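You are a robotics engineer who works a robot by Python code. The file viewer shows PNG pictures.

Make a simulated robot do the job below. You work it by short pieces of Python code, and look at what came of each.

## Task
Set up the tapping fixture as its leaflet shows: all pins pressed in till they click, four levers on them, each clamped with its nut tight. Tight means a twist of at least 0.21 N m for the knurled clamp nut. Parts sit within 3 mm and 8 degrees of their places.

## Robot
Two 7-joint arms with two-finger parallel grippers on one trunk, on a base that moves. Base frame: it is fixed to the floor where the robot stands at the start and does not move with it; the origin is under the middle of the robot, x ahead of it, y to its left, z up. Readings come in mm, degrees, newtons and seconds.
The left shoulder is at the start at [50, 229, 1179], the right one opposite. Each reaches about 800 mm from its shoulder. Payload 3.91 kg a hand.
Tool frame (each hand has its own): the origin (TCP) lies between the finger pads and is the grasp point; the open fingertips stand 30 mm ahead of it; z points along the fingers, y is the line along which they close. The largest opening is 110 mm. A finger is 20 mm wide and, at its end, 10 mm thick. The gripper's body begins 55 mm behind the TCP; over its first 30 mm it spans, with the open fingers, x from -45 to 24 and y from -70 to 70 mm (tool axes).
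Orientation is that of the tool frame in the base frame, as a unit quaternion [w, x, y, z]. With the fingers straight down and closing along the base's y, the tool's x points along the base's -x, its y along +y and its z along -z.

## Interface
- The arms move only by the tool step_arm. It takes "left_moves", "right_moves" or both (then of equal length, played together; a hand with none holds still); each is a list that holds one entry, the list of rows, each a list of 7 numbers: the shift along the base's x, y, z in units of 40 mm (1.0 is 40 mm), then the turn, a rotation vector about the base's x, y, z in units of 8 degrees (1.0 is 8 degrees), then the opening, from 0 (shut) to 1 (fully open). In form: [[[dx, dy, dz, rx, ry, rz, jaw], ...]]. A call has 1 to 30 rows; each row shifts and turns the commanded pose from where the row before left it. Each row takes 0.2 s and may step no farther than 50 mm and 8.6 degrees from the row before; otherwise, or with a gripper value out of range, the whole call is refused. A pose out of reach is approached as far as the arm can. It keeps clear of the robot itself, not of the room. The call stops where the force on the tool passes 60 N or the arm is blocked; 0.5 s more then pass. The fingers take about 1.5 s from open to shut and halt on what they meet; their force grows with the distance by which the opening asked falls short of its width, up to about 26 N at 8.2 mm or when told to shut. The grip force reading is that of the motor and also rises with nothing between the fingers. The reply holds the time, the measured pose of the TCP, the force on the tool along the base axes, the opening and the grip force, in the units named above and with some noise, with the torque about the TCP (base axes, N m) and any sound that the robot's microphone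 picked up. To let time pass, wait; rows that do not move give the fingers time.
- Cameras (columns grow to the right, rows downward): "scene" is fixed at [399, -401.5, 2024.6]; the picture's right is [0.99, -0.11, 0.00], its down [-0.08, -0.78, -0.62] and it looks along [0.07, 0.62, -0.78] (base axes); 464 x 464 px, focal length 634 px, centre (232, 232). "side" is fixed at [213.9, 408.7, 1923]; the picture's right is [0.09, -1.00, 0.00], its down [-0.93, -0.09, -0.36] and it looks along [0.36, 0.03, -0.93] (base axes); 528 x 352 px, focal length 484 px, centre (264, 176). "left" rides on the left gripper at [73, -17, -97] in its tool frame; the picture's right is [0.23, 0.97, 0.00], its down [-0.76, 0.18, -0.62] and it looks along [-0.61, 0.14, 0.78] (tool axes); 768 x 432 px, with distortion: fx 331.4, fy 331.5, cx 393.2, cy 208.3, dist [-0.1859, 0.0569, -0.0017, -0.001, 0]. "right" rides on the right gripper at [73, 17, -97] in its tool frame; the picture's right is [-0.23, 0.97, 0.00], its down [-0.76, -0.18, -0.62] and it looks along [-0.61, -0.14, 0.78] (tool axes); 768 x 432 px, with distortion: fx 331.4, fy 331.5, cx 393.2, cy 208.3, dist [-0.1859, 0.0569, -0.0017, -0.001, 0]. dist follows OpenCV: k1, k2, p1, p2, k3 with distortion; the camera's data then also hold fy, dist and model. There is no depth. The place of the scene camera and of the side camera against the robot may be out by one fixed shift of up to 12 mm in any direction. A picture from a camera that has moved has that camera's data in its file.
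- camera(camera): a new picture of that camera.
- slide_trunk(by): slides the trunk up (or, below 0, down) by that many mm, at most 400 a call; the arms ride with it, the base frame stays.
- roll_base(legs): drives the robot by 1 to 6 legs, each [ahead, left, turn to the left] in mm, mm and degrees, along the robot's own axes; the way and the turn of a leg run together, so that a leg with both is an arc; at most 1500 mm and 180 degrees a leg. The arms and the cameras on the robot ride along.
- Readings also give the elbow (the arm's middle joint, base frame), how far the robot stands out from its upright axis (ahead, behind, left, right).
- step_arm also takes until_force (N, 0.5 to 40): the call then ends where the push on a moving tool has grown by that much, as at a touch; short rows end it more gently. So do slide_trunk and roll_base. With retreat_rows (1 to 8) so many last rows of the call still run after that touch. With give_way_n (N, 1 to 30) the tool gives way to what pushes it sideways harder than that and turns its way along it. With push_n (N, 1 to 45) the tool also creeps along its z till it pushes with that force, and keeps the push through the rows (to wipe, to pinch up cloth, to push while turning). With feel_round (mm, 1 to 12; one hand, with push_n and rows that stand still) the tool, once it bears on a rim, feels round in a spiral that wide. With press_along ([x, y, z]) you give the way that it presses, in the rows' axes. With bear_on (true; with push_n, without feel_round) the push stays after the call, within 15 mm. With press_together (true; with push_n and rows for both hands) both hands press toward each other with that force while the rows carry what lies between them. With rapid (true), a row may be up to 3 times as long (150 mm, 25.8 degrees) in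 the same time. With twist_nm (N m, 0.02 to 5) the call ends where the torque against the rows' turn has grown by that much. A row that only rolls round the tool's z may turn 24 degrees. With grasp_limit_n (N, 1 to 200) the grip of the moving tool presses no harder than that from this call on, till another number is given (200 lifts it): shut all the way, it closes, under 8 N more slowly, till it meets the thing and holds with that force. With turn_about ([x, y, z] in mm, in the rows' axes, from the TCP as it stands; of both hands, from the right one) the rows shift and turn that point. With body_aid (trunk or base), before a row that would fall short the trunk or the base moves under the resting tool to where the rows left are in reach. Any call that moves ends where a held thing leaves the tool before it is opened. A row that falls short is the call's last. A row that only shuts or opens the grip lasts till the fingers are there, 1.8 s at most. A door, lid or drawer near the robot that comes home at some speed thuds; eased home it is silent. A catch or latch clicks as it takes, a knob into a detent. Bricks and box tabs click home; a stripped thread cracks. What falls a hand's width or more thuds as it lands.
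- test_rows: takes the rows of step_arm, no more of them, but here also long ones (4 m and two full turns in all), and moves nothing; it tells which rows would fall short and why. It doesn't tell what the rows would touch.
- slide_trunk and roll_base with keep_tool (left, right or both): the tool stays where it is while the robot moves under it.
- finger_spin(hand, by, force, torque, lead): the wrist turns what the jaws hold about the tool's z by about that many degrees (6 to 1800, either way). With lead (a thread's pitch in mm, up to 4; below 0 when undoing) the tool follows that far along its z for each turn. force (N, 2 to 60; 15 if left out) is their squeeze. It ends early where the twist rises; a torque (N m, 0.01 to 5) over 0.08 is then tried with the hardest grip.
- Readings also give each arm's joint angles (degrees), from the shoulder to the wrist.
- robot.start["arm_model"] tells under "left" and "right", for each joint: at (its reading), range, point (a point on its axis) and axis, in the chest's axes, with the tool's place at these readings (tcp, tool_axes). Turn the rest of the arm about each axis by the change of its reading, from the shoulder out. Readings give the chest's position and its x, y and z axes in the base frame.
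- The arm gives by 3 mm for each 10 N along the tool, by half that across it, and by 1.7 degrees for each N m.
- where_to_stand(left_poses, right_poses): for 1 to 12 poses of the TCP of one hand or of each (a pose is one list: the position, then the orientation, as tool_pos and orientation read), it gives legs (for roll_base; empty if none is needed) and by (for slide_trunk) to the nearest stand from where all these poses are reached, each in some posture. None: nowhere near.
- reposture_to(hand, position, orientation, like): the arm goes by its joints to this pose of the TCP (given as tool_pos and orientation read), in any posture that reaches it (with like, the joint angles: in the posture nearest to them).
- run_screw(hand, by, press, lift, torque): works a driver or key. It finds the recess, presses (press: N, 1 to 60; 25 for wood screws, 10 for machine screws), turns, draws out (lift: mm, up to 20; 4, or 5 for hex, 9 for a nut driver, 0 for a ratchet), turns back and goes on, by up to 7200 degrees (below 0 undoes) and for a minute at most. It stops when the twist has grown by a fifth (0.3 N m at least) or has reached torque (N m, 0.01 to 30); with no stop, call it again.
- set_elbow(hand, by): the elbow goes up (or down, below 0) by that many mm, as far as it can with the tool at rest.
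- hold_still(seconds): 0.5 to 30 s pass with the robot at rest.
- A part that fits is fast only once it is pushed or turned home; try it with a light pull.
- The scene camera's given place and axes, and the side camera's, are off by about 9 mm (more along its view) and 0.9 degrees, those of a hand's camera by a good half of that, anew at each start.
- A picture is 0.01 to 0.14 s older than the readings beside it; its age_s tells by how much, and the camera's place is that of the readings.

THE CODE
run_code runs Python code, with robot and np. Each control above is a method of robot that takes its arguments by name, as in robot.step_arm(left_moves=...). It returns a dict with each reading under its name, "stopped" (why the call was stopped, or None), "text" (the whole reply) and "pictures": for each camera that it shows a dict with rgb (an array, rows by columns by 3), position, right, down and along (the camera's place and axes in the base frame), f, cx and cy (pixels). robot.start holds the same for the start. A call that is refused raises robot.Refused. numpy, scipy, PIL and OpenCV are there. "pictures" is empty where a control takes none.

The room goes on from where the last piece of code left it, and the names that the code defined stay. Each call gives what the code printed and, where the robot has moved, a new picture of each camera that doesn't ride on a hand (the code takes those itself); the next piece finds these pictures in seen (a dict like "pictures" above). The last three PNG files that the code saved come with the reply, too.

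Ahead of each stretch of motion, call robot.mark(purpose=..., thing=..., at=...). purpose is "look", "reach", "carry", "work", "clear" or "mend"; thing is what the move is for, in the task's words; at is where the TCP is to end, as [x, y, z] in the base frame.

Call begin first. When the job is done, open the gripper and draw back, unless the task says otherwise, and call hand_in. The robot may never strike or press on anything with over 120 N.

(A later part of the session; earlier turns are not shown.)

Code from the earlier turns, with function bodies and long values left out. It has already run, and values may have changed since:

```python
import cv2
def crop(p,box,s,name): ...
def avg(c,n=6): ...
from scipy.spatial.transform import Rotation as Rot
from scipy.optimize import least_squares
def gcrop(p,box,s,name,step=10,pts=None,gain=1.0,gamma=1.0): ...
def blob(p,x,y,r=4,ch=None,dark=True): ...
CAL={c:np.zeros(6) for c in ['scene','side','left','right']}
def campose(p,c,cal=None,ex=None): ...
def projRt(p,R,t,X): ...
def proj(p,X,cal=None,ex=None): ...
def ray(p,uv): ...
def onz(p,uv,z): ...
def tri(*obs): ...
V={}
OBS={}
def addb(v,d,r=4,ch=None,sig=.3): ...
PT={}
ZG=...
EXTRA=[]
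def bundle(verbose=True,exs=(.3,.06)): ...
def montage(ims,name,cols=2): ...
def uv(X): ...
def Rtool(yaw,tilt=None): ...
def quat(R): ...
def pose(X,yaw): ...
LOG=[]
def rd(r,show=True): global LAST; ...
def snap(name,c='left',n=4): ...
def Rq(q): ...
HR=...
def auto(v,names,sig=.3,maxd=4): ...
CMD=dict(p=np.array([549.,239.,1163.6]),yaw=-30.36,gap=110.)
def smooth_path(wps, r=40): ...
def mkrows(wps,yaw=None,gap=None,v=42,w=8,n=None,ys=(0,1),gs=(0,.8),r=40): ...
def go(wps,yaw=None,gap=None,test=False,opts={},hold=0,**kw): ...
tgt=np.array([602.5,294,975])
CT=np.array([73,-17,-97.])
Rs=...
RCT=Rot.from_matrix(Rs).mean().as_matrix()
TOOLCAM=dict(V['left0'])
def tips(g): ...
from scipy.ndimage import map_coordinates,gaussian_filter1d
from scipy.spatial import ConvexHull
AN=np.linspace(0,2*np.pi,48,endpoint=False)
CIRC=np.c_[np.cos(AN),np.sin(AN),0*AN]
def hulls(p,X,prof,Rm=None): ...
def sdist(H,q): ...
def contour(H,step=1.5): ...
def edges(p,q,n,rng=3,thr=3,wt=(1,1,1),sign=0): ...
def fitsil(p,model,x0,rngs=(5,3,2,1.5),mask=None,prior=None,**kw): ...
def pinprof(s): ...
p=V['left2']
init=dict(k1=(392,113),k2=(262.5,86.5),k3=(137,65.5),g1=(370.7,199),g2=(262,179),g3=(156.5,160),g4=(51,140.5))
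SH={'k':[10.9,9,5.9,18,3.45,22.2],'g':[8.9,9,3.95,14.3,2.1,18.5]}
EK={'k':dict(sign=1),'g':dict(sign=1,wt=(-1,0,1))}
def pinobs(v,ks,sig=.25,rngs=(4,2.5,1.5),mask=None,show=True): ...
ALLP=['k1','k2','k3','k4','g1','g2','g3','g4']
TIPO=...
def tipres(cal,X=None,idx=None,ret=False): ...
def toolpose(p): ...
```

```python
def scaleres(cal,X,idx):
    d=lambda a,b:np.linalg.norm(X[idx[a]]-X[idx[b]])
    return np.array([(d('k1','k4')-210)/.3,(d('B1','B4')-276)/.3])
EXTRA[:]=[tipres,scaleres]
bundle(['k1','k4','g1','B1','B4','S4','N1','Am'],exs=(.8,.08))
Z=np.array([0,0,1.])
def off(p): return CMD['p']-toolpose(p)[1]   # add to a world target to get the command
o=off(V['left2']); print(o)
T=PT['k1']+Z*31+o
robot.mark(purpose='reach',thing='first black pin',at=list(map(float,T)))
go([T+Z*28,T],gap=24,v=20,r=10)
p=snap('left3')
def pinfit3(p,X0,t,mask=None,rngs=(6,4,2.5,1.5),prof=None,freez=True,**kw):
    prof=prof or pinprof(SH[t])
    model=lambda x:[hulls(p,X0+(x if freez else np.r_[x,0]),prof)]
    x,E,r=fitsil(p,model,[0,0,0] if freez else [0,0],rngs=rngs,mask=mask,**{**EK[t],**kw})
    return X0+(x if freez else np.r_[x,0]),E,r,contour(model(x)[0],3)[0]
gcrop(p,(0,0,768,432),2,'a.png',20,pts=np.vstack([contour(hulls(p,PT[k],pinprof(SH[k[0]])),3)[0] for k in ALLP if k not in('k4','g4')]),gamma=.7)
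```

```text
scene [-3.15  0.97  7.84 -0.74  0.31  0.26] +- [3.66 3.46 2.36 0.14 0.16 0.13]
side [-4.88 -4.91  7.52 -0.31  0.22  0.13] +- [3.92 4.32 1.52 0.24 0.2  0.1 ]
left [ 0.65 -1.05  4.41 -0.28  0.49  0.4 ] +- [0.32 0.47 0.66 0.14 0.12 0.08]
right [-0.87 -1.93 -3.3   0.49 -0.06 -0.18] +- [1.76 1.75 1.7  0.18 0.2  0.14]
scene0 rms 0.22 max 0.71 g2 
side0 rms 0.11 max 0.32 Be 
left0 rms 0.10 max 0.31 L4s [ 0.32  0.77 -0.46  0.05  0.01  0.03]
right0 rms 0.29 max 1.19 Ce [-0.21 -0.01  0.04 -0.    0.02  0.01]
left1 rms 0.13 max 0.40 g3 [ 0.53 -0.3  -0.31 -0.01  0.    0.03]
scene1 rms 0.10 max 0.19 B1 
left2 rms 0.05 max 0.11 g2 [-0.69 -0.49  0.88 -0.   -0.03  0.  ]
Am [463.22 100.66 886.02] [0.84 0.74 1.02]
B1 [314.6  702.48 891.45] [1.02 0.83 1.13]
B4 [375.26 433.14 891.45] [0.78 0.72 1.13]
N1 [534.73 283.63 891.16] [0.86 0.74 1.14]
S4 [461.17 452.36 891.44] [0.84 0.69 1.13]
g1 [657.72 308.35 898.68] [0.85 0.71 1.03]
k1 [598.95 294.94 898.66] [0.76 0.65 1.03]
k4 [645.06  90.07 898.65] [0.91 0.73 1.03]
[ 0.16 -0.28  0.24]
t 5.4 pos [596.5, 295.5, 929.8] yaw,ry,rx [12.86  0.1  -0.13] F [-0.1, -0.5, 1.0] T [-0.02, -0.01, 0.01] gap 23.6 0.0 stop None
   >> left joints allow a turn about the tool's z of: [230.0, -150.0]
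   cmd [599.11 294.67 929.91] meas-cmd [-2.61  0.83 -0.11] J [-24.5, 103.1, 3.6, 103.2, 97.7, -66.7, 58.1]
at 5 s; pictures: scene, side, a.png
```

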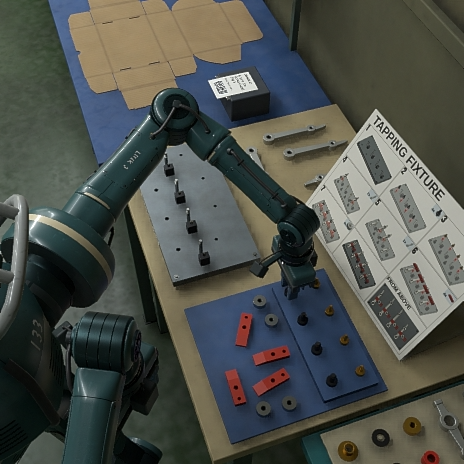

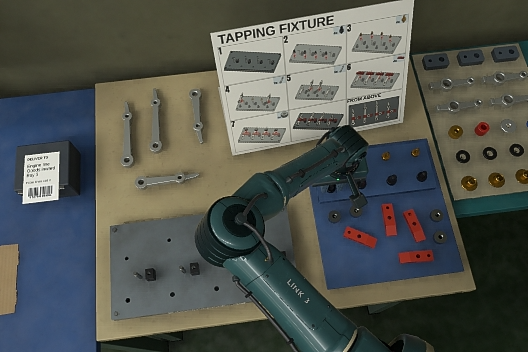

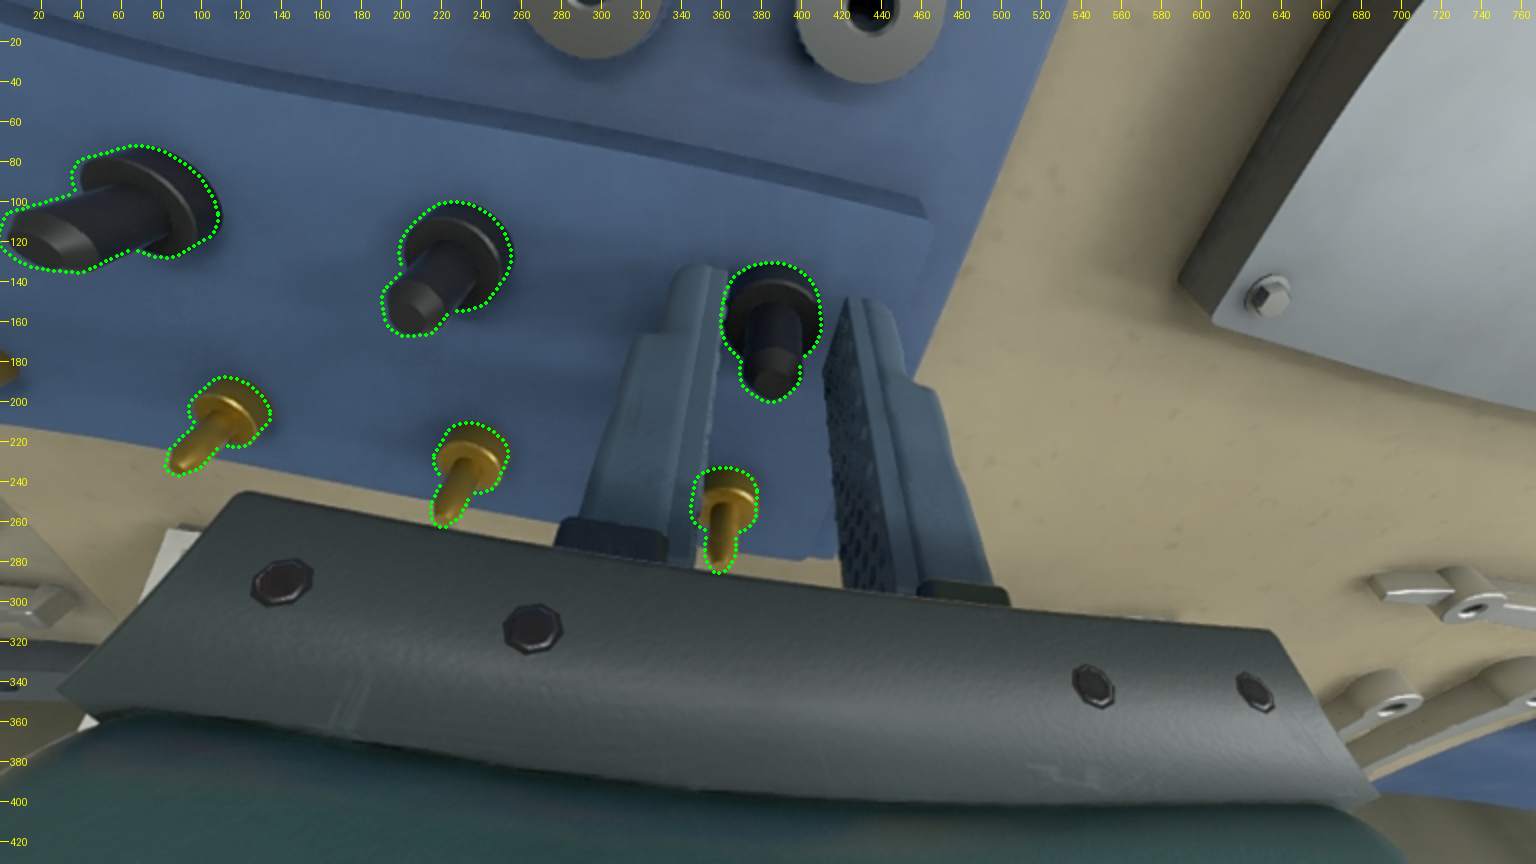

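```python
pinobs('left3',['k1','k2','k3','g2','g3'])
bundle(['k1','B4'],exs=(.8,.08))
def intool(p,X):
    Rt,t=toolpose(p); return (X-t)@Rt
print(intool(V['left3'],PT['k1']),off(V['left3']),toolpose(V['left3'])[1]-toolpose(V['left2'])[1],CMD['p']-tgt)
```

```text
left3 k1 [-0.36  0.37] 124 0.25
left3 k2 [-0.52  0.86] 135 0.23
left3 k3 [-0.58  1.27] 182 0.24
left3 g2 [-1.    0.71] 94 0.24
left3 g3 [-1.14  1.22] 104 0.25
scene [-2.86  0.96  7.78 -0.74  0.3   0.26] +- [3.63 3.46 2.3  0.14 0.15 0.13]
side [-4.92 -4.87  7.56 -0.31  0.21  0.12] +- [3.92 4.29 1.52 0.23 0.2  0.1 ]
left [ 0.63 -1.04  4.39 -0.28  0.5   0.4 ] +- [0.3  0.44 0.66 0.13 0.11 0.08]
right [-0.82 -1.95 -3.21  0.51 -0.05 -0.18] +- [1.74 1.75 1.69 0.18 0.2  0.14]
scene0 rms 0.22 max 0.73 g2 
side0 rms 0.11 max 0.32 Be 
left0 rms 0.10 max 0.31 L4s [ 0.31  0.9  -0.62  0.06  0.02  0.03]
right0 rms 0.29 max 1.18 Ce [-0.21 -0.01  0.04 -0.    0.02  0.01]
left1 rms 0.13 max 0.42 g3 [ 0.56 -0.21 -0.48  0.    0.    0.03]
scene1 rms 0.11 max 0.20 B1 
left2 rms 0.04 max 0.07 g2 [-0.63 -0.29  0.62 -0.   -0.02 -0.  ]
left3 rms 0.04 max 0.06 g2 [-0.08 -0.37  0.52 -0.01 -0.02  0.  ]
B4 [375.19 433.33 891.29] [0.69 0.67 1.09]
k1 [599.   295.14 898.36] [0.61 0.52 0.94]
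[-1.72 -0.43 31.45] [ 1.85 -0.56  0.1 ] [ -5.13   0.76 -44.67] [ -3.39   0.67 -45.09]
at 5 s; pictures: none, as the robot has not moved
```

```python
AM=robot.start['arm_model']['left']
def fk(J):
    R=np.eye(3);t=np.zeros(3)
    for j in range(7):
        a=np.array(AM['axis'][j]);a/=np.linalg.norm(a);c=np.array(AM['point'][j])
        Rj=Rot.from_rotvec(a*np.radians(J[j]-AM['at'][j])).as_matrix()
        t=t+R@(c-Rj@c);R=R@Rj
    return R@np.array(AM['tcp'])+t,R
for l in LOG:
    t,R=fk(l['left_joint angles']);A=np.array(l['chest axes']).T
    print(A@t+l['chest position'],l['chest position'],l['chest axes'],l['robot x, y, heading'],l['trunk travel left (down, up)'])
for v in ['left1','left2','left3']: print(toolpose(V[v])[1],V[v]['tool'])
```

```text
[ 548.53  240.11 1163.47] [36.0, 71.3, 1178.9] [[0.8633, -0.5047, 0.0], [0.5047, 0.8633, 0.0002], [-0.0001, -0.0002, 1.0]] [33.6, 69.6, -30.1] [-399.0, 104.0]
[602.69 296.3  974.33] [36.1, 71.6, 1178.9] [[0.8631, -0.5051, 0.0001], [0.5051, 0.8631, 0.0], [-0.0001, 0.0001, 1.0]] [33.7, 69.8, -30.1] [-399.0, 104.0]
[596.86 297.33 929.4 ] [36.2, 71.6, 1178.9] [[0.8631, -0.505, 0.0], [0.505, 0.8631, 0.0], [0.0, 0.0, 1.0]] [33.7, 69.8, -30.1] [-399.0, 104.0]
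[ 548.88  238.4  1163.31] [ 549.3  238.1 1163.5]
[602.39 294.47 974.48] [600.9 295.1 973.6]
[597.25 295.23 929.81] [596.5 295.5 929.8]
at 5 s; pictures: none, as the robot has not moved
```

```python
def step(rows,**opts):
    # rows: (dxyz mm, dyaw deg, gap mm)
    rr=[[*map(float,np.array(d)/40),0.,0.,float(y/8),float(g/110)] for d,y,g in rows]
    r=rd(robot.step_arm(left_moves=[rr],**opts))
    CMD['p']=CMD['p']+np.sum([d for d,_,_ in rows],0); CMD['yaw']+=sum(y for _,y,_ in rows); CMD['gap']=rows[-1][2]
    if r['stopped'] or 'push_n' in opts or 'give_way_n' in opts: CMD['p']=np.array(r['left_tool_pos'],float)
    LOG[-1]['cmd']=dict(CMD)
    print('   cmd',CMD['p'],'meas-cmd',np.array(r['left_tool_pos'])-CMD['p'],'fk',fkw(r))
    return r
def fkw(l):
    t,R=fk(l['left_joint angles']);A=np.array(l['chest axes']).T; return A@t+l['chest position']
O3=np.zeros(3)
d=PT['k1']+Z*31-toolpose(V['left3'])[1]; print(d)
step([(d,0,19),(O3,0,0)])
p=snap('left4')
def locate(v,names=None,exs=(1.5,.1)):
    p=V[v]; ks=[k for vv,k in OBS if vv==v and (names is None or k in names)]
    X=np.array([PT[k] for k in ks]); o=np.array([OBS[(v,k)][0] for k in ks]); sg=np.array([OBS[(v,k)][1] for k in ks])
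    f=lambda e:np.r_[((proj(p,X,ex=e)-o)/sg[:,None]).ravel(),e/np.array([exs[0]]*3+[exs[1]]*3)]
    s=least_squares(f,np.zeros(6),loss='soft_l1',f_scale=2); p['ex']=s.x
    t=toolpose(p)[1]
    print('locate',v,s.x,'maxres %.2f'%np.abs(proj(p,X)-o).max(),'tool',t,'true-cmd',t-CMD['p'],'true-meas',t-p['tool'],'true-fk',t-fkw(LAST))
    return t
pinobs('left4',['k2','k3','g2','g3']); locate('left4')
print(intool(p,PT['k1']))
gcrop(p,(280,100,500,300),5,'a.png',20,pts=contour(hulls(p,PT['k1'],pinprof(SH['k'])),3)[0],gamma=.6)
```

```text
[ 1.74 -0.08 -0.45]
t 6.1 pos [599.5, 296.4, 928.8] yaw,ry,rx [12.86  0.21 -0.14] F [0.0, 0.9, -0.6] T [0.0, -0.01, 0.0] gap 10.8 26.5 stop None
   >> left joints allow a turn about the tool's z of: [230.0, -150.0]
   cmd [600.85 294.59 929.46] meas-cmd [-1.35  1.81 -0.66] fk [599.03 297.29 929.01]
left4 k2 [0.65 0.65] 137 0.02
left4 k3 [0.52 0.83] 174 0.24
left4 g2 [0.43 0.62] 94 0.23
left4 g3 [0.34 0.77] 106 0.25
locate left4 [-0.83 -0.56  0.27 -0.01 -0.01  0.02] maxres 0.09 tool [599.04 295.16 929.45] true-cmd [-1.81  0.57 -0.01] true-meas [-0.46 -1.24  0.65] true-fk [ 0.01 -2.13  0.44]
[-0.01 -0.01 31.09]
at 6 s; pictures: scene, side, a.png
```

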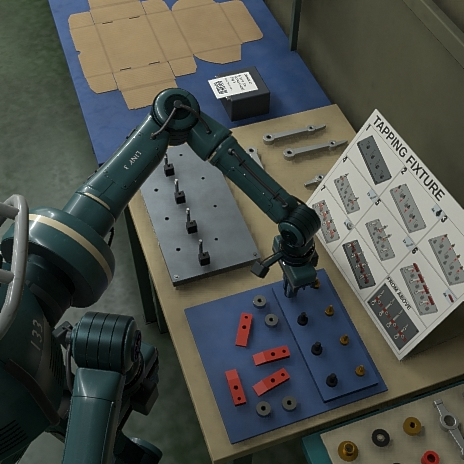

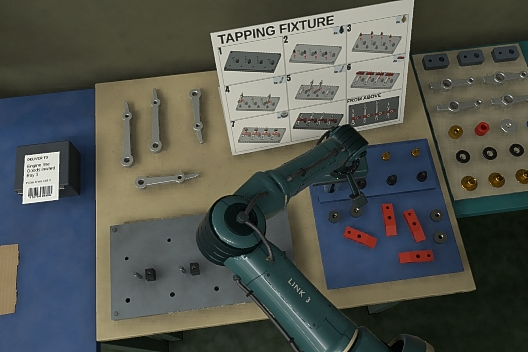

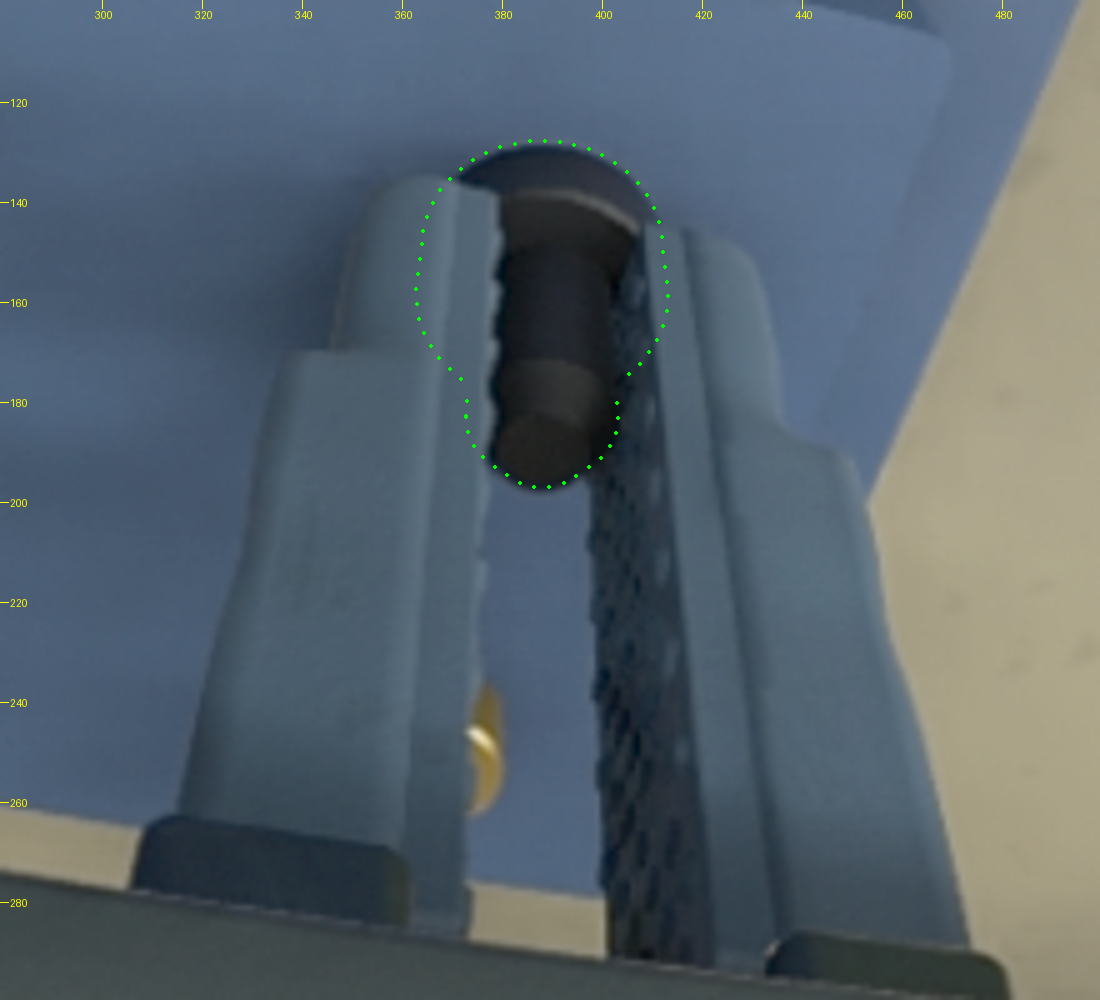

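```python
CMD['p']=toolpose(V['left4'])[1].copy()
H=PT['B4']
robot.mark(purpose='carry',thing='first black pin',at=list(map(float,H+Z*40)))
def at(X,z): return np.array([X[0],X[1],z])
wp=[at(CMD['p'],1020),at(H,1020),at(H,970)]
go(wp,test=True)
go(wp,r=45)
p=snap('left5')
auto('left5',['B4','B3','B2','S4','S3','S2'],maxd=6)
gcrop(p,(0,0,768,432),2,'a.png',20,pts=np.vstack([proj(p,PT[k]+HR[k]*CIRC[::4]) for k in ZG['plate']]),gamma=.7)
```

```text
11 every row is in reach
t 8.7 pos [376.7, 433.7, 970.1] yaw,ry,rx [12.86  0.09 -0.24] F [-0.3, 0.7, -0.4] T [-0.03, 0.02, -0.04] gap 10.8 26.1 stop None
   >> left joints allow a turn about the tool's z of: [210.0, -140.0]
   cmd [375.19 433.33 970.  ] meas-cmd [1.51 0.37 0.1 ] J [53.1, 142.9, -85.0, 136.2, 98.6, -56.8, 35.3]
left5 B4 [391.08 113.47] [ 2.64 -1.73] 
left5 B3 [538.53 149.28] [ 2.68 -1.35] 
left5 B2 [647.02 179.77] [ 2.44 -0.92] 
left5 S4 [363.54 246.75] [ 3.11 16.24] SKIP
left5 S3 [462.11 282.18] [-4.98  8.47] SKIP
left5 S2 [562.61 285.2 ] [ 2.05 -0.26]
at 9 s; pictures: scene, side, a.png
```

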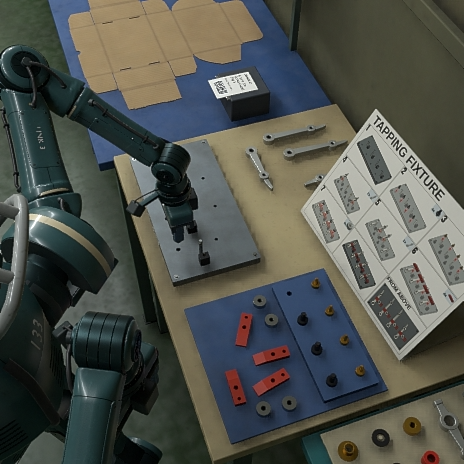

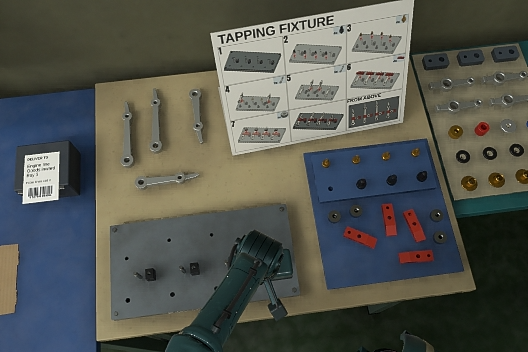

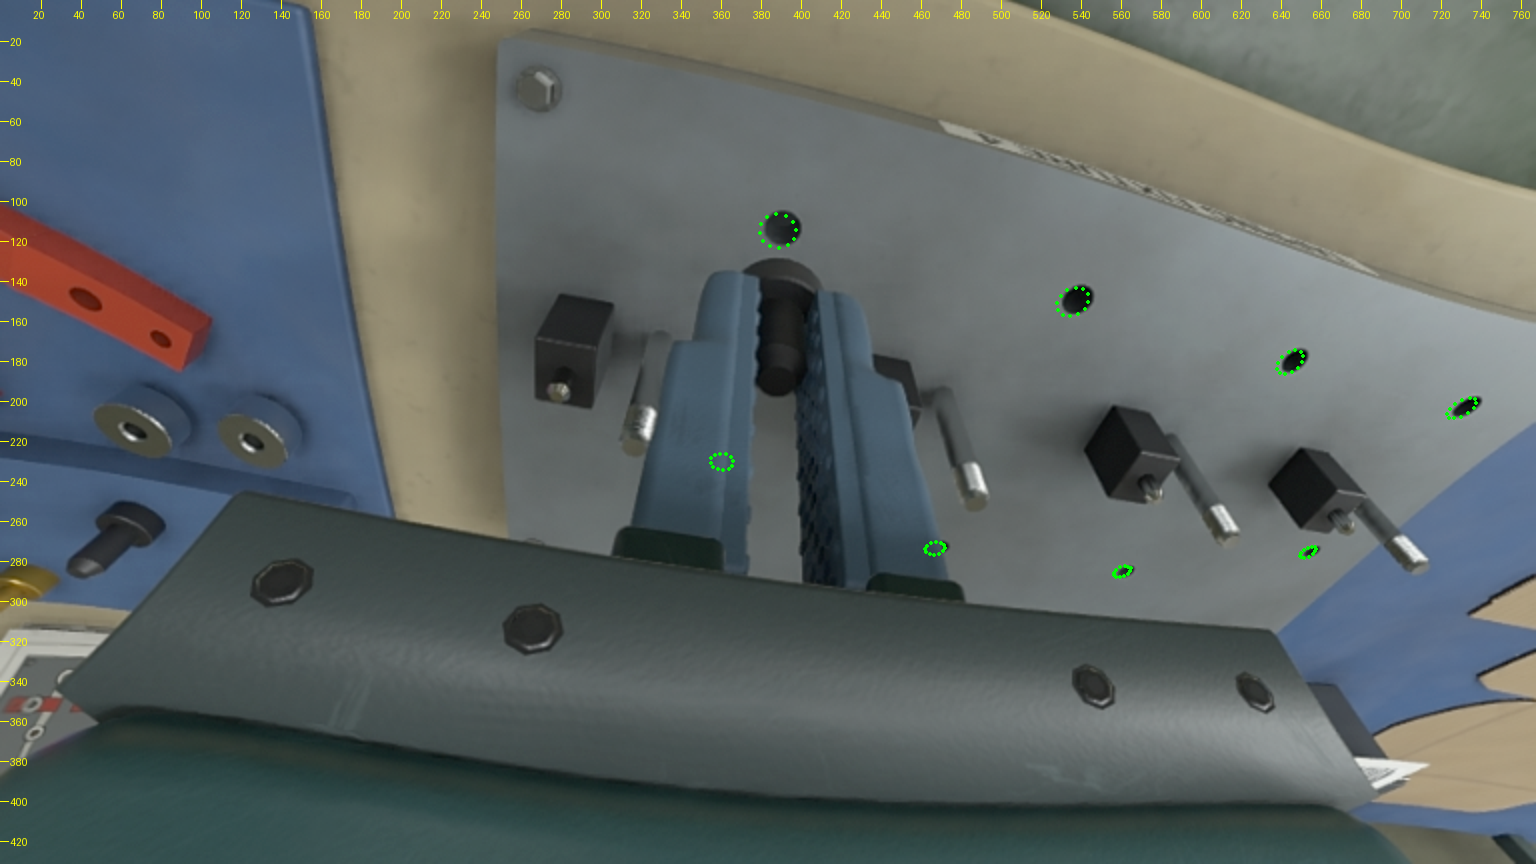

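```python
def fingermask(p,gap=None,margin=3):
    # true where the picture is not covered by the gripper
    g=p['gap'] if gap is None else gap
    M=np.ones((432,768),np.uint8)
    body=np.array([(0,432),(28,343),(118,245),(260,270),(430,293),(560,308),(636,313),(690,398),(768,432)],np.int32)
    cv2.fillPoly(M,[body],0)
    for s in (1,-1):
        for (z0,z1,t0,t1,w0,w1) in [(30,8,10.5,11,10,10.5),(8,-45,15,20,10.5,13),(-36,-55,22,22,15,15)]:
            pts=[[sx*w,s*(g/2+y),z] for z,t,w in ((z0,t0,w0),(z1,t1,w1)) for sx in(1,-1) for y in (0,t)]
            cv2.fillConvexPoly(M,cv2.convexHull(np.round(proj(TOOLCAM,pts)).astype(np.int32)),0)
    M=cv2.erode(M,np.ones((2*margin+1,2*margin+1),np.uint8))
    return M
def maskfn(M): return lambda q:M[np.clip(np.round(q[:,1]).astype(int),0,431),np.clip(np.round(q[:,0]).astype(int),0,767)]>0
def infov(p,X,m=8):
    R,t=campose(p,p['cam']); q=(X-t)@R
    if q[2]<20 or np.hypot(q[0],q[1])/q[2]>1.75: return False
    u=proj(p,X)[0]; h,w=p['rgb'].shape[:2]
    return m<u[0]<w-m and m<u[1]<h-m
def holeobs(v,ks,sig=.2,M=None,rngs=(5,3,1.5),show=True):
    p=V[v]; mk=maskfn(fingermask(p) if M is None else M) if p['cam']=='left' else None
    for k in ks:
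        OBS.pop((v,k),None)
        if not infov(p,PT[k],12): continue
        if mk and mk(proj(p,PT[k]+HR[k]*CIRC)).mean()<.8: continue
        model=lambda x:[hulls(p,PT[k]+[x[0],x[1],0],[[(HR[k]+x[2],0)]])]
        try: x,E,r=fitsil(p,model,[0,0,0],rngs=rngs,mask=mk,sign=1,wt=(1,0,0) if k[1] in 'me' else (1,1,1),thr=6)
        except Exception as e: print('fail',k); continue
        ok=abs(x[2])<.6 and np.hypot(*x[:2])<4.5 and len(E)>.7*len(contour(model(x)[0])[0]) and r<.35
        if show: print(v,k,x,len(E),round(r,2),'' if ok else 'SKIP')
        if ok: OBS[(v,k)]=(proj(p,PT[k]+[x[0],x[1],0])[0],sig)
holeobs('left5',ZG['plate']+['Dm','De'])
for k in ['k1']: pass
bundle(['k1','B4','B1','S4'],exs=(.8,.06))
print(intool(V['left5'],PT['B4']),toolpose(V['left5'])[1],fkw(LAST))
print(intool(V['left4'],PT['k1']))
montage([gcrop(V['left4'],(350,100,430,210),8,None,gamma=.6),gcrop(V['left5'],(350,100,430,210),8,None,gamma=.6)],'a.png')
```

```text
left5 B1 [-1.43  1.15 -0.11] 26 0.02 
left5 B2 [-1.37  1.19 -0.09] 26 0.01 
left5 B3 [-1.48  0.97 -0.01] 32 0.01 
left5 B4 [-1.44  0.82  0.06] 38 0.01 
left5 S1 [-1.14  1.59 -0.26] 14 0.02 
left5 S2 [-0.88  1.67 -0.14] 15 0.02 
left5 Dm [-0.24 -0.21 -0.01] 30 0.0 
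left5 De [-0.26 -0.15 -0.09] 20 0.05 
scene [-2.58  0.29  7.1  -0.75  0.28  0.26] +- [3.54 3.39 2.19 0.14 0.15 0.12]
side [-4.84 -5.44  6.89 -0.35  0.18  0.1 ] +- [3.85 4.2  1.45 0.22 0.2  0.09]
left [ 0.52 -0.93  4.4  -0.23  0.54  0.4 ] +- [0.26 0.4  0.66 0.1  0.09 0.07]
right [-0.77 -1.71 -3.58  0.55 -0.05 -0.23] +- [1.71 1.72 1.66 0.17 0.19 0.12]
scene0 rms 0.23 max 0.76 g2 
side0 rms 0.12 max 0.33 Be 
left0 rms 0.10 max 0.30 L4s [ 0.09  1.28 -0.4   0.02 -0.    0.03]
right0 rms 0.29 max 1.15 Ce [-0.2  -0.01  0.06 -0.    0.01  0.  ]
left1 rms 0.14 max 0.44 g3 [ 0.61 -0.16 -0.33 -0.    0.    0.02]
scene1 rms 0.11 max 0.23 B1 
left2 rms 0.04 max 0.07 g3 [-0.62 -0.07  0.59  0.   -0.01 -0.  ]
left3 rms 0.04 max 0.07 g2 [-0.12 -0.15  0.48 -0.   -0.01  0.  ]
left4 rms 0.04 max 0.09 k2 [-0.83 -0.32  0.21 -0.01  0.    0.  ]
left5 rms 0.03 max 0.07 S2 [ 1.18 -0.39 -0.54  0.01  0.01 -0.01]
B1 [314.09 703.09 891.12] [0.8  0.65 0.92]
B4 [374.74 433.7  891.11] [0.57 0.51 0.93]
S4 [460.85 452.93 891.11] [0.63 0.53 0.93]
k1 [598.99 295.4  898.17] [0.54 0.42 0.87]
[ 1.54  1.27 78.84] [376.55 433.03 969.95] [376.96 434.69 970.11]
[-0.02  0.01 31.21]
at 9 s; pictures: a.png
```

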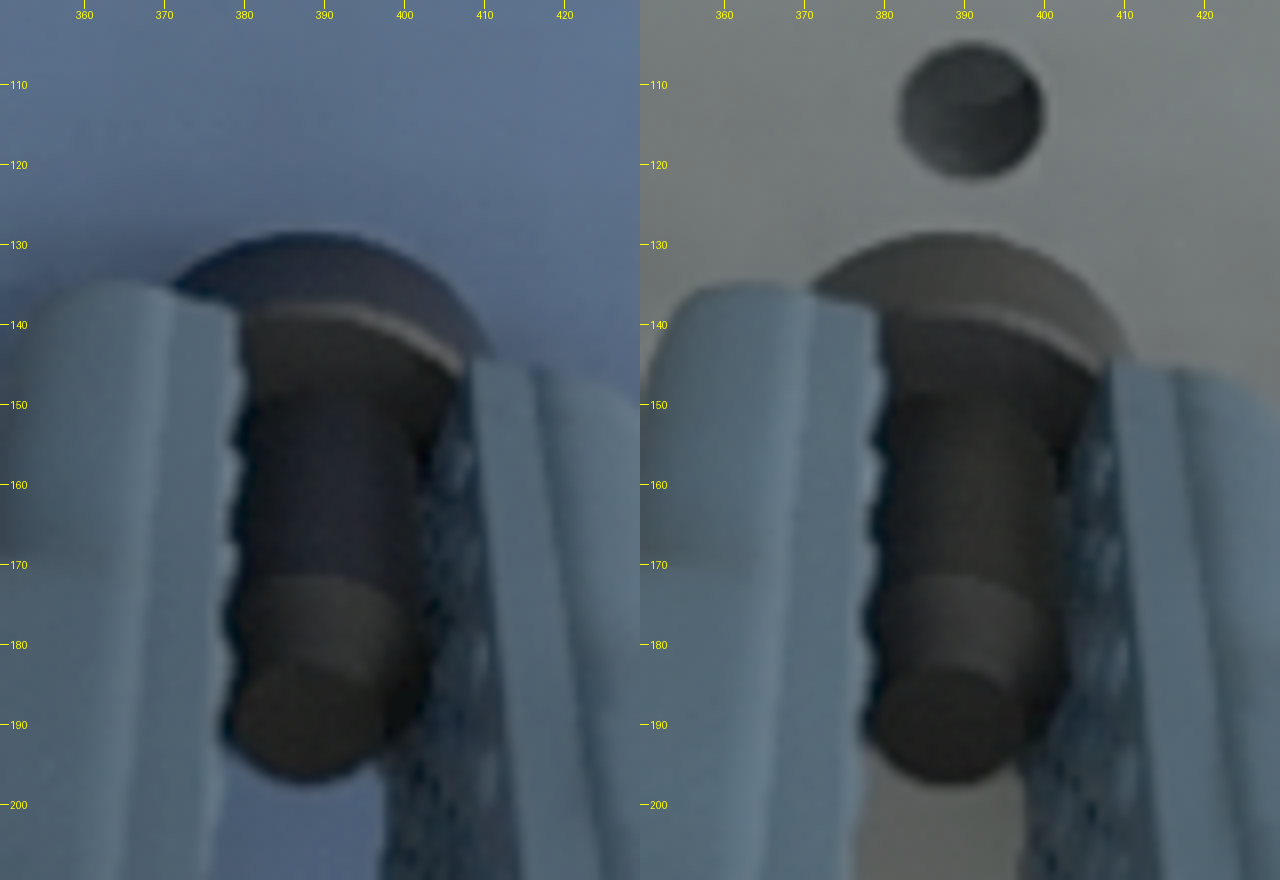

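```python
def sync(v): CMD['p']=toolpose(V[v])[1].copy()
sync('left5'); H=PT['B4']
go([at(H,H[2]+57)],v=12)
p=snap('left6'); holeobs('left6',['B3','B2','B1','S2','S1','Dm','De']); locate('left6'); print(intool(p,H))
gcrop(p,(0,0,768,432),2,'a.png',20,pts=np.vstack([proj(p,PT[k]+HR[k]*CIRC[::4]) for k in ZG['plate']]),gamma=.7)
```

```text
t 9.6 pos [376.0, 433.6, 949.3] yaw,ry,rx [12.86  0.1  -0.13] F [-0.4, -0.1, 0.3] T [0.01, -0.05, -0.02] gap 10.8 26.2 stop None
   >> left joints allow a turn about the tool's z of: [210.0, -130.0]
   cmd [374.74 433.7  948.11] meas-cmd [ 1.26 -0.1   1.19] J [52.4, 140.2, -89.1, 135.8, 94.2, -53.2, 37.7]
left6 B3 [1.25 1.95 0.02] 34 0.01 
left6 B2 [ 0.99  2.7  -0.08] 27 0.01 
left6 S1 [ -5.72 -44.37  48.06] 21 0.14 SKIP
left6 De [ 2.38  0.75 -0.19] 22 0.01 
locate left6 [-1.14 -1.03 -0.83 -0.05  0.01 -0.09] maxres 0.06 tool [375.58 433.21 948.2 ] true-cmd [ 0.84 -0.49  0.09] true-meas [-0.42 -0.39 -1.1 ] true-fk [-0.14 -1.9  -0.02]
[ 0.67  0.73 57.09]
at 10 s; pictures: scene, side, a.png
```

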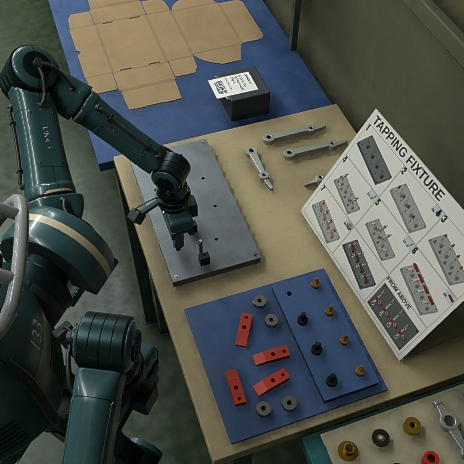

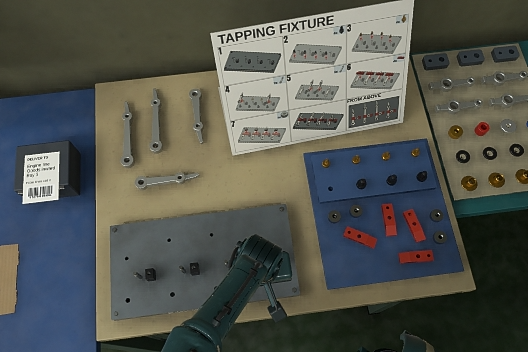

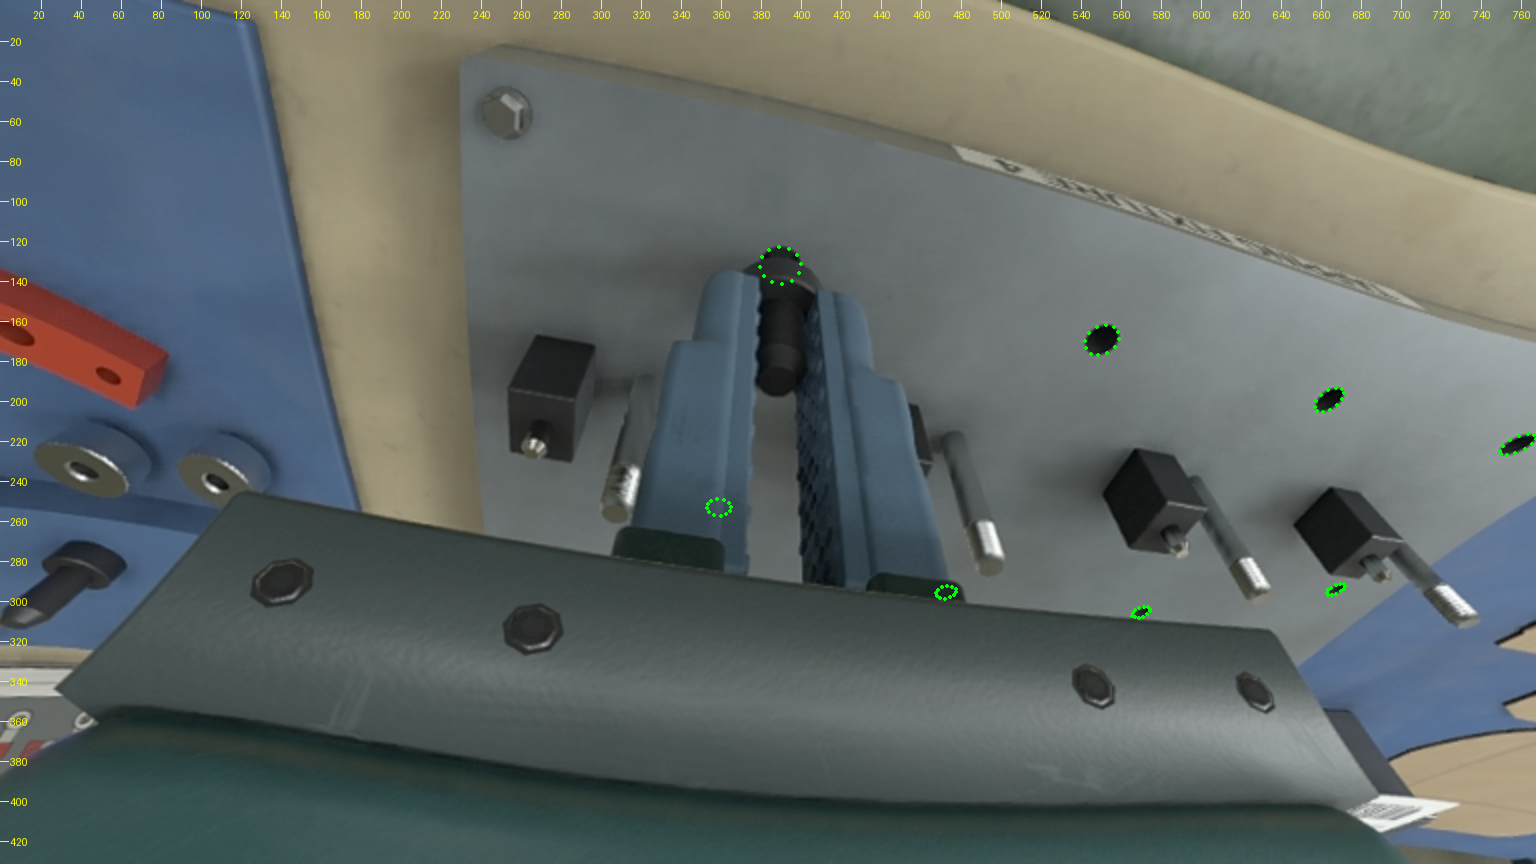

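```python
sync('left6'); d=H-CMD['p']; d[2]=-1
robot.mark(purpose='work',thing='first black pin',at=list(map(float,H+Z*40)))
r=step([(d,0,0)]+[(-Z*3,0,0)]*6,until_force=8)
print(r['text'])
```

```text
t 11.5 pos [373.8, 434.1, 933.1] yaw,ry,rx [12.86  0.2  -0.25] F [-0.7, -0.4, -5.3] T [-0.06, 0.0, 0.0] gap 10.8 26.1 stop stopped in row 7 (left hand): the force on the tool changed by as much as was asked; the commanded pose now lies on the row's line, as far along as the tool got
   >> left joints allow a turn about the tool's z of: [210.0, -130.0] | stopped in row 7 (left hand): the force on the tool changed by as much as was asked; the commanded pose now lies on the row's line, as far along as the tool got
   cmd [373.8 434.1 933.1] meas-cmd [0. 0. 0.] fk [374.96 435.45 933.27]
time: 11.5
left_tool_pos: [373.8, 434.1, 933.1]
left_orientation: [-0.002, -0.112, 0.994, -0.002]
left_contact_force: [-0.7, -0.4, -5.3]
left_torque: [-0.06, 0.0, 0.0]
left_finger_gap: 10.8
left_grasp_force: 26.1
left_joint angles: [51.9, 138.3, -91.8, 135.3, 91.4, -50.7, 39.3]
left_elbow: [157.3, 518.1, 1315.7]
right_tool_pos: [295.9, -53.8, 1210.9]
right_orientation: [0.0, 0.262, 0.965, 0.001]
right_contact_force: [-0.5, -0.2, 0.0]
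right_torque: [0.02, -0.01, 0.03]
right_finger_gap: 110.0
right_grasp_force: 0.1
right_joint angles: [105.5, 5.7, -61.7, 103.0, -66.2, 114.1, -73.6]
right_elbow: [212.4, -313.6, 1271.0]
left joints allow a turn about the tool's z of: [210.0, -130.0]
trunk travel left (down, up): [-400.0, 103.0]
robot x, y, heading: [33.7, 69.7, -30.1]
stands out: [410.0, 295.0, 543.0, 305.0]
chest position: [36.4, 71.7, 1179.0]
chest axes: [[0.8631, -0.5051, -0.0001], [0.5051, 0.8631, -0.0003], [0.0003, 0.0002, 1.0]]
stopped in row 7 (left hand): the force on the tool changed by as much as was asked; the commanded pose now lies on the row's line, as far along as the tool got
at 12 s; pictures: scene, side
```

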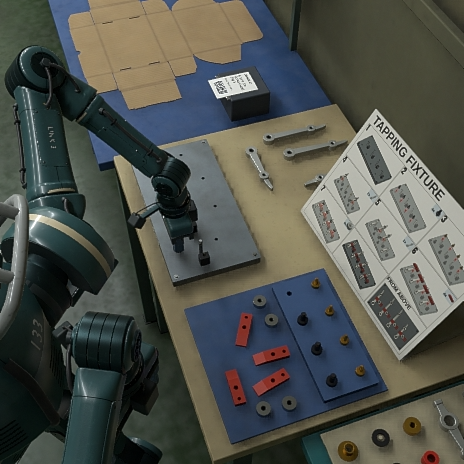

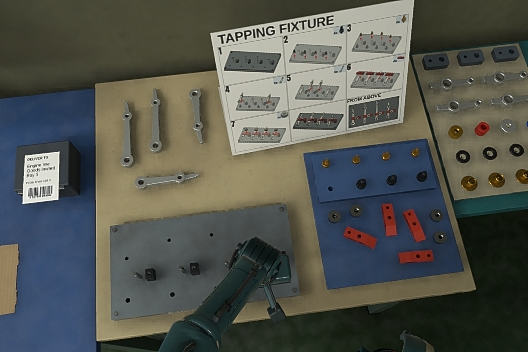

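```python
r=step([(-Z*2,0,0)]*7,until_force=35)
p=snap('left7'); holeobs('left7',['B3','B2','Dm','De']); locate('left7'); print(intool(p,H))
montage([gcrop(V['left6'],(350,100,430,210),8,None,gamma=.6),gcrop(V['left7'],(350,100,430,210),8,None,gamma=.6,pts=contour(hulls(p,H+Z*9,pinprof(SH['k'])),3)[0])],'a.png')
```

```text
t 13.2 pos [374.1, 433.8, 930.9] yaw,ry,rx [12.86 -0.21  0.14] F [-0.4, -0.4, 22.2] T [-0.01, 0.09, -0.03] gap 10.8 25.8 stop None
   >> left joints allow a turn about the tool's z of: [210.0, -130.0] | heard: snap
   cmd [373.8 434.1 919.1] meas-cmd [ 0.3 -0.3 11.8] fk [374.75 434.26 931.86]
left7 B3 [0.46 1.01 0.04] 36 0.02 
left7 B2 [ 0.35  1.51 -0.05] 29 0.02 
left7 De [ 1.42 -0.54 -0.08] 27 0.01 
locate left7 [-0.2  -0.33 -0.74  0.    0.01 -0.01] maxres 0.02 tool [374.41 433.59 930.48] true-cmd [ 0.61 -0.51 11.38] true-meas [ 0.31 -0.21 -0.42] true-fk [-0.34 -0.67 -1.38]
[-0.19 -0.03 39.38]
at 13 s; pictures: scene, side, a.png
```

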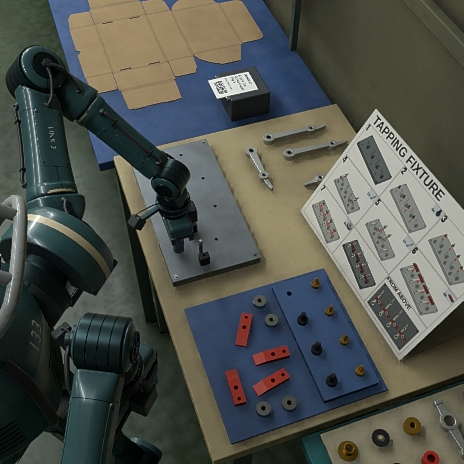

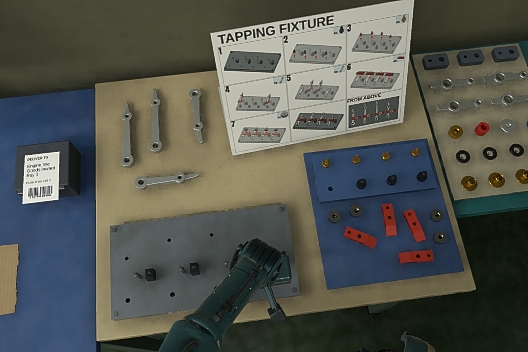

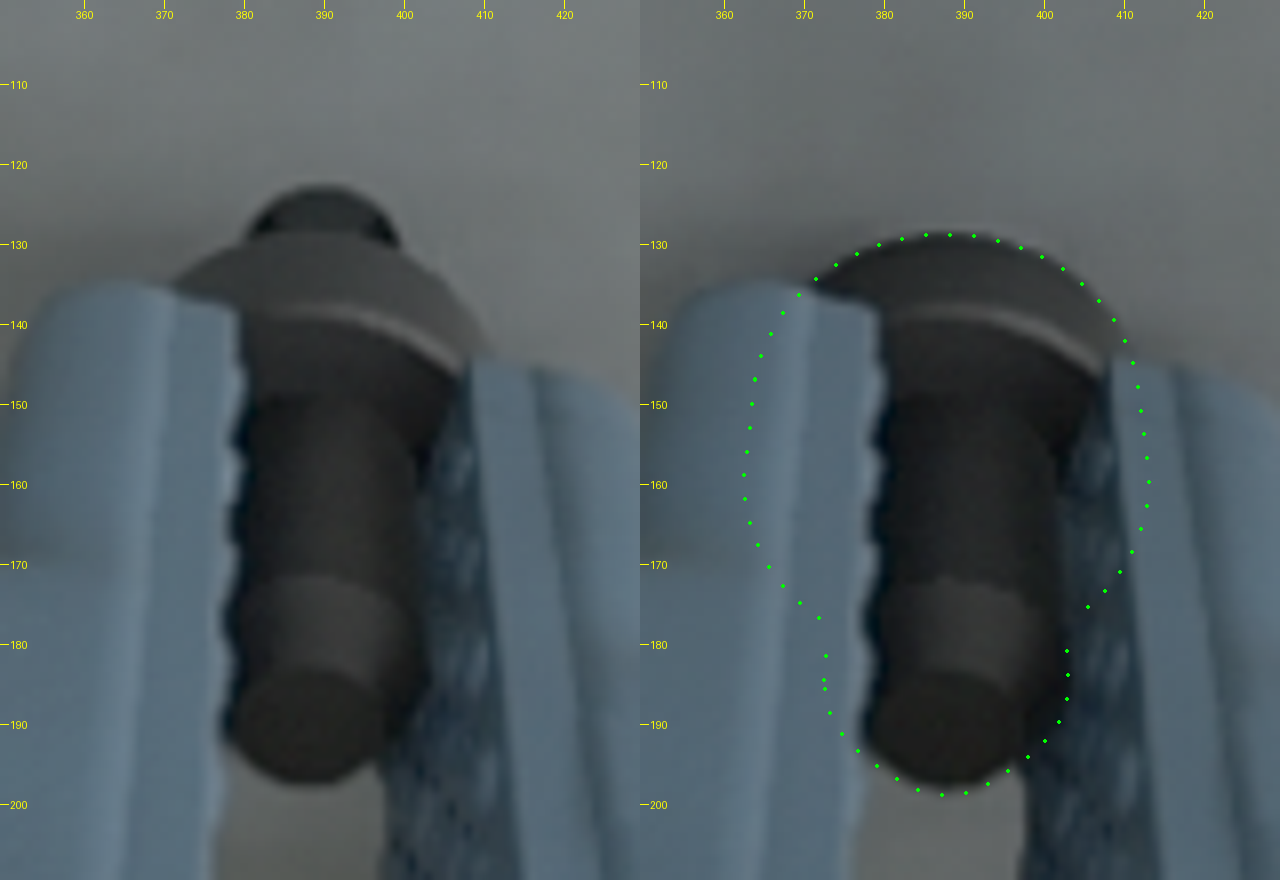

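```python
r=step([(Z*5,0,0),(Z*4,0,0),(Z*2.5,0,0)])
```

```text
t 13.9 pos [374.3, 434.0, 931.0] yaw,ry,rx [12.97  0.1  -0.13] F [0.4, 0.6, -8.9] T [0.06, -0.05, -0.01] gap 10.8 26.2 stop None
   >> left joints allow a turn about the tool's z of: [210.0, -130.0]
   cmd [373.8 434.1 930.6] meas-cmd [ 0.5 -0.1  0.4] fk [375.71 434.33 931.92]
at 14 s; pictures: scene, side
```

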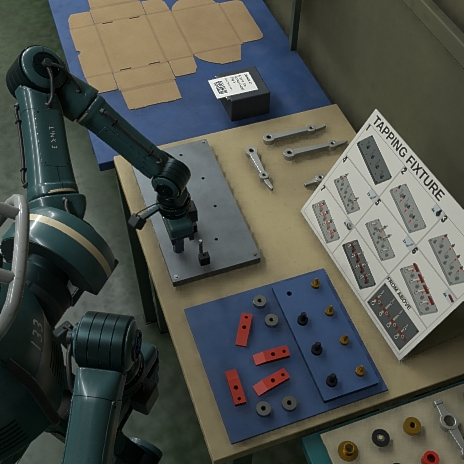

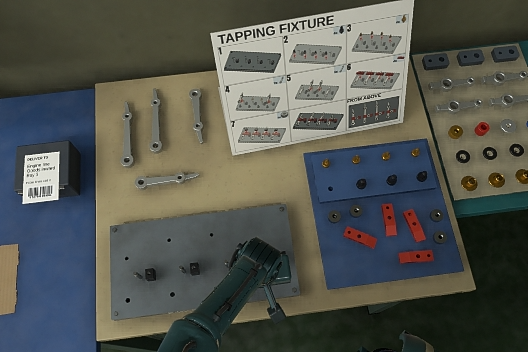

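```python
fl=lambda X:[float(a) for a in X]
NV=[8]
def look():
    v='left%d'%NV[0]; NV[0]+=1; snap(v); return v
def prefk(v,offs=np.array([-.2,-1.9,.2])):
    # first guess of the view's offset from the joint readings
    p=V[v]; p['ex']=np.zeros(6); p['ex'][:3]=fkw(LAST)+offs-toolpose(p)[1]
RACK=['k2','k3','k4','g1','g2','g3','g4']; FREE=['B1','B2','B3','S1','S2','S3','S4']
PT['K4']=PT['B4']+Z*9; SET=['K4']
def vispins(v,ks,frac=.85):
    p=V[v]; mk=maskfn(fingermask(p)); out=[]
    for k in ks:
        if infov(p,PT[k],45) and infov(p,PT[k]+Z*22,20) and np.linalg.norm(PT[k]-p['position'])<330:
            if mk(contour(hulls(p,PT[k],pinprof(SH[k[0].lower()])))[0]).mean()>frac: out.append(k)
    return out,mk
def overlay(v,name='a.png',extra=None):
    p=V[v]; pts=[contour(hulls(p,PT[k],pinprof(SH[k[0].lower()])),4)[0] for k in RACK+SET if infov(p,PT[k])]+[proj(p,PT[k]+HR[k]*CIRC[::4]) for k in FREE if infov(p,PT[k])]
    if extra is not None: pts.append(extra)
    gcrop(p,(0,0,768,330),1.7,name,40,pts=np.vstack(pts) if pts else None,gamma=.7)
def to_pin(k,thing,prev,gap=26):
    robot.mark(purpose='clear',thing=prev,at=fl(at(CMD['p'],1000)))
    step([(-Z*2,0,gap)])
    T=PT[k]+Z*31
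    robot.mark(purpose='reach',thing=thing,at=fl(T))
    go([at(CMD['p'],1005),at(T,1005),T+Z*8],r=40)
    v=look(); prefk(v); ks,mk=vispins(v,RACK,.6); pinobs(v,ks,mask=mk); locate(v); print('pin in tool',intool(V[v],PT[k])); overlay(v); sync(v)
    return v
CMD['p']=np.array([374.6,433.6,933.3])
v=to_pin('k2','second black pin','first black pin')
```

```text
t 14.6 pos [374.5, 434.0, 931.4] yaw,ry,rx [12.97  0.11 -0.01] F [0.8, -0.6, -0.5] T [0.0, -0.02, -0.01] gap 25.9 0.0 stop None
   >> left joints allow a turn about the tool's z of: [210.0, -130.0]
   cmd [374.6 433.6 931.3] meas-cmd [-0.1  0.4  0.1] fk [375.42 435.02 932.44]
t 17.6 pos [613.4, 226.7, 938.3] yaw,ry,rx [12.97  0.23 -0.03] F [0.5, 0.4, 0.0] T [0.04, 0.0, 0.0] gap 25.9 0.0 stop None
   >> left joints allow a turn about the tool's z of: [230.0, -110.0]
   cmd [614.52 227.06 937.17] meas-cmd [-1.12 -0.36  1.13] J [38.7, 70.2, -36.3, 99.7, 75.7, -96.5, 64.4]
left8 k2 [-0.09 -1.38] 115 0.23
left8 k3 [-0.05 -1.72] 127 0.21
left8 k4 [ 0.42 -2.18] 164 0.22
left8 g2 [ 0.12 -1.28] 69 0.0
left8 g3 [ 0.15 -1.56] 78 0.01
left8 g4 [ 0.17 -1.89] 95 0.01
locate left8 [ 0.15 -0.02 -1.38  0.04 -0.06 -0.04] maxres 0.39 tool [615.07 225.84 938.59] true-cmd [ 0.55 -1.21  1.42] true-meas [ 1.67 -0.86  0.29] true-fk [ 0.19 -0.37 -0.44]
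pin in tool [ 0.23  1.25 40.42]
at 18 s; pictures: scene, side, a.png
```

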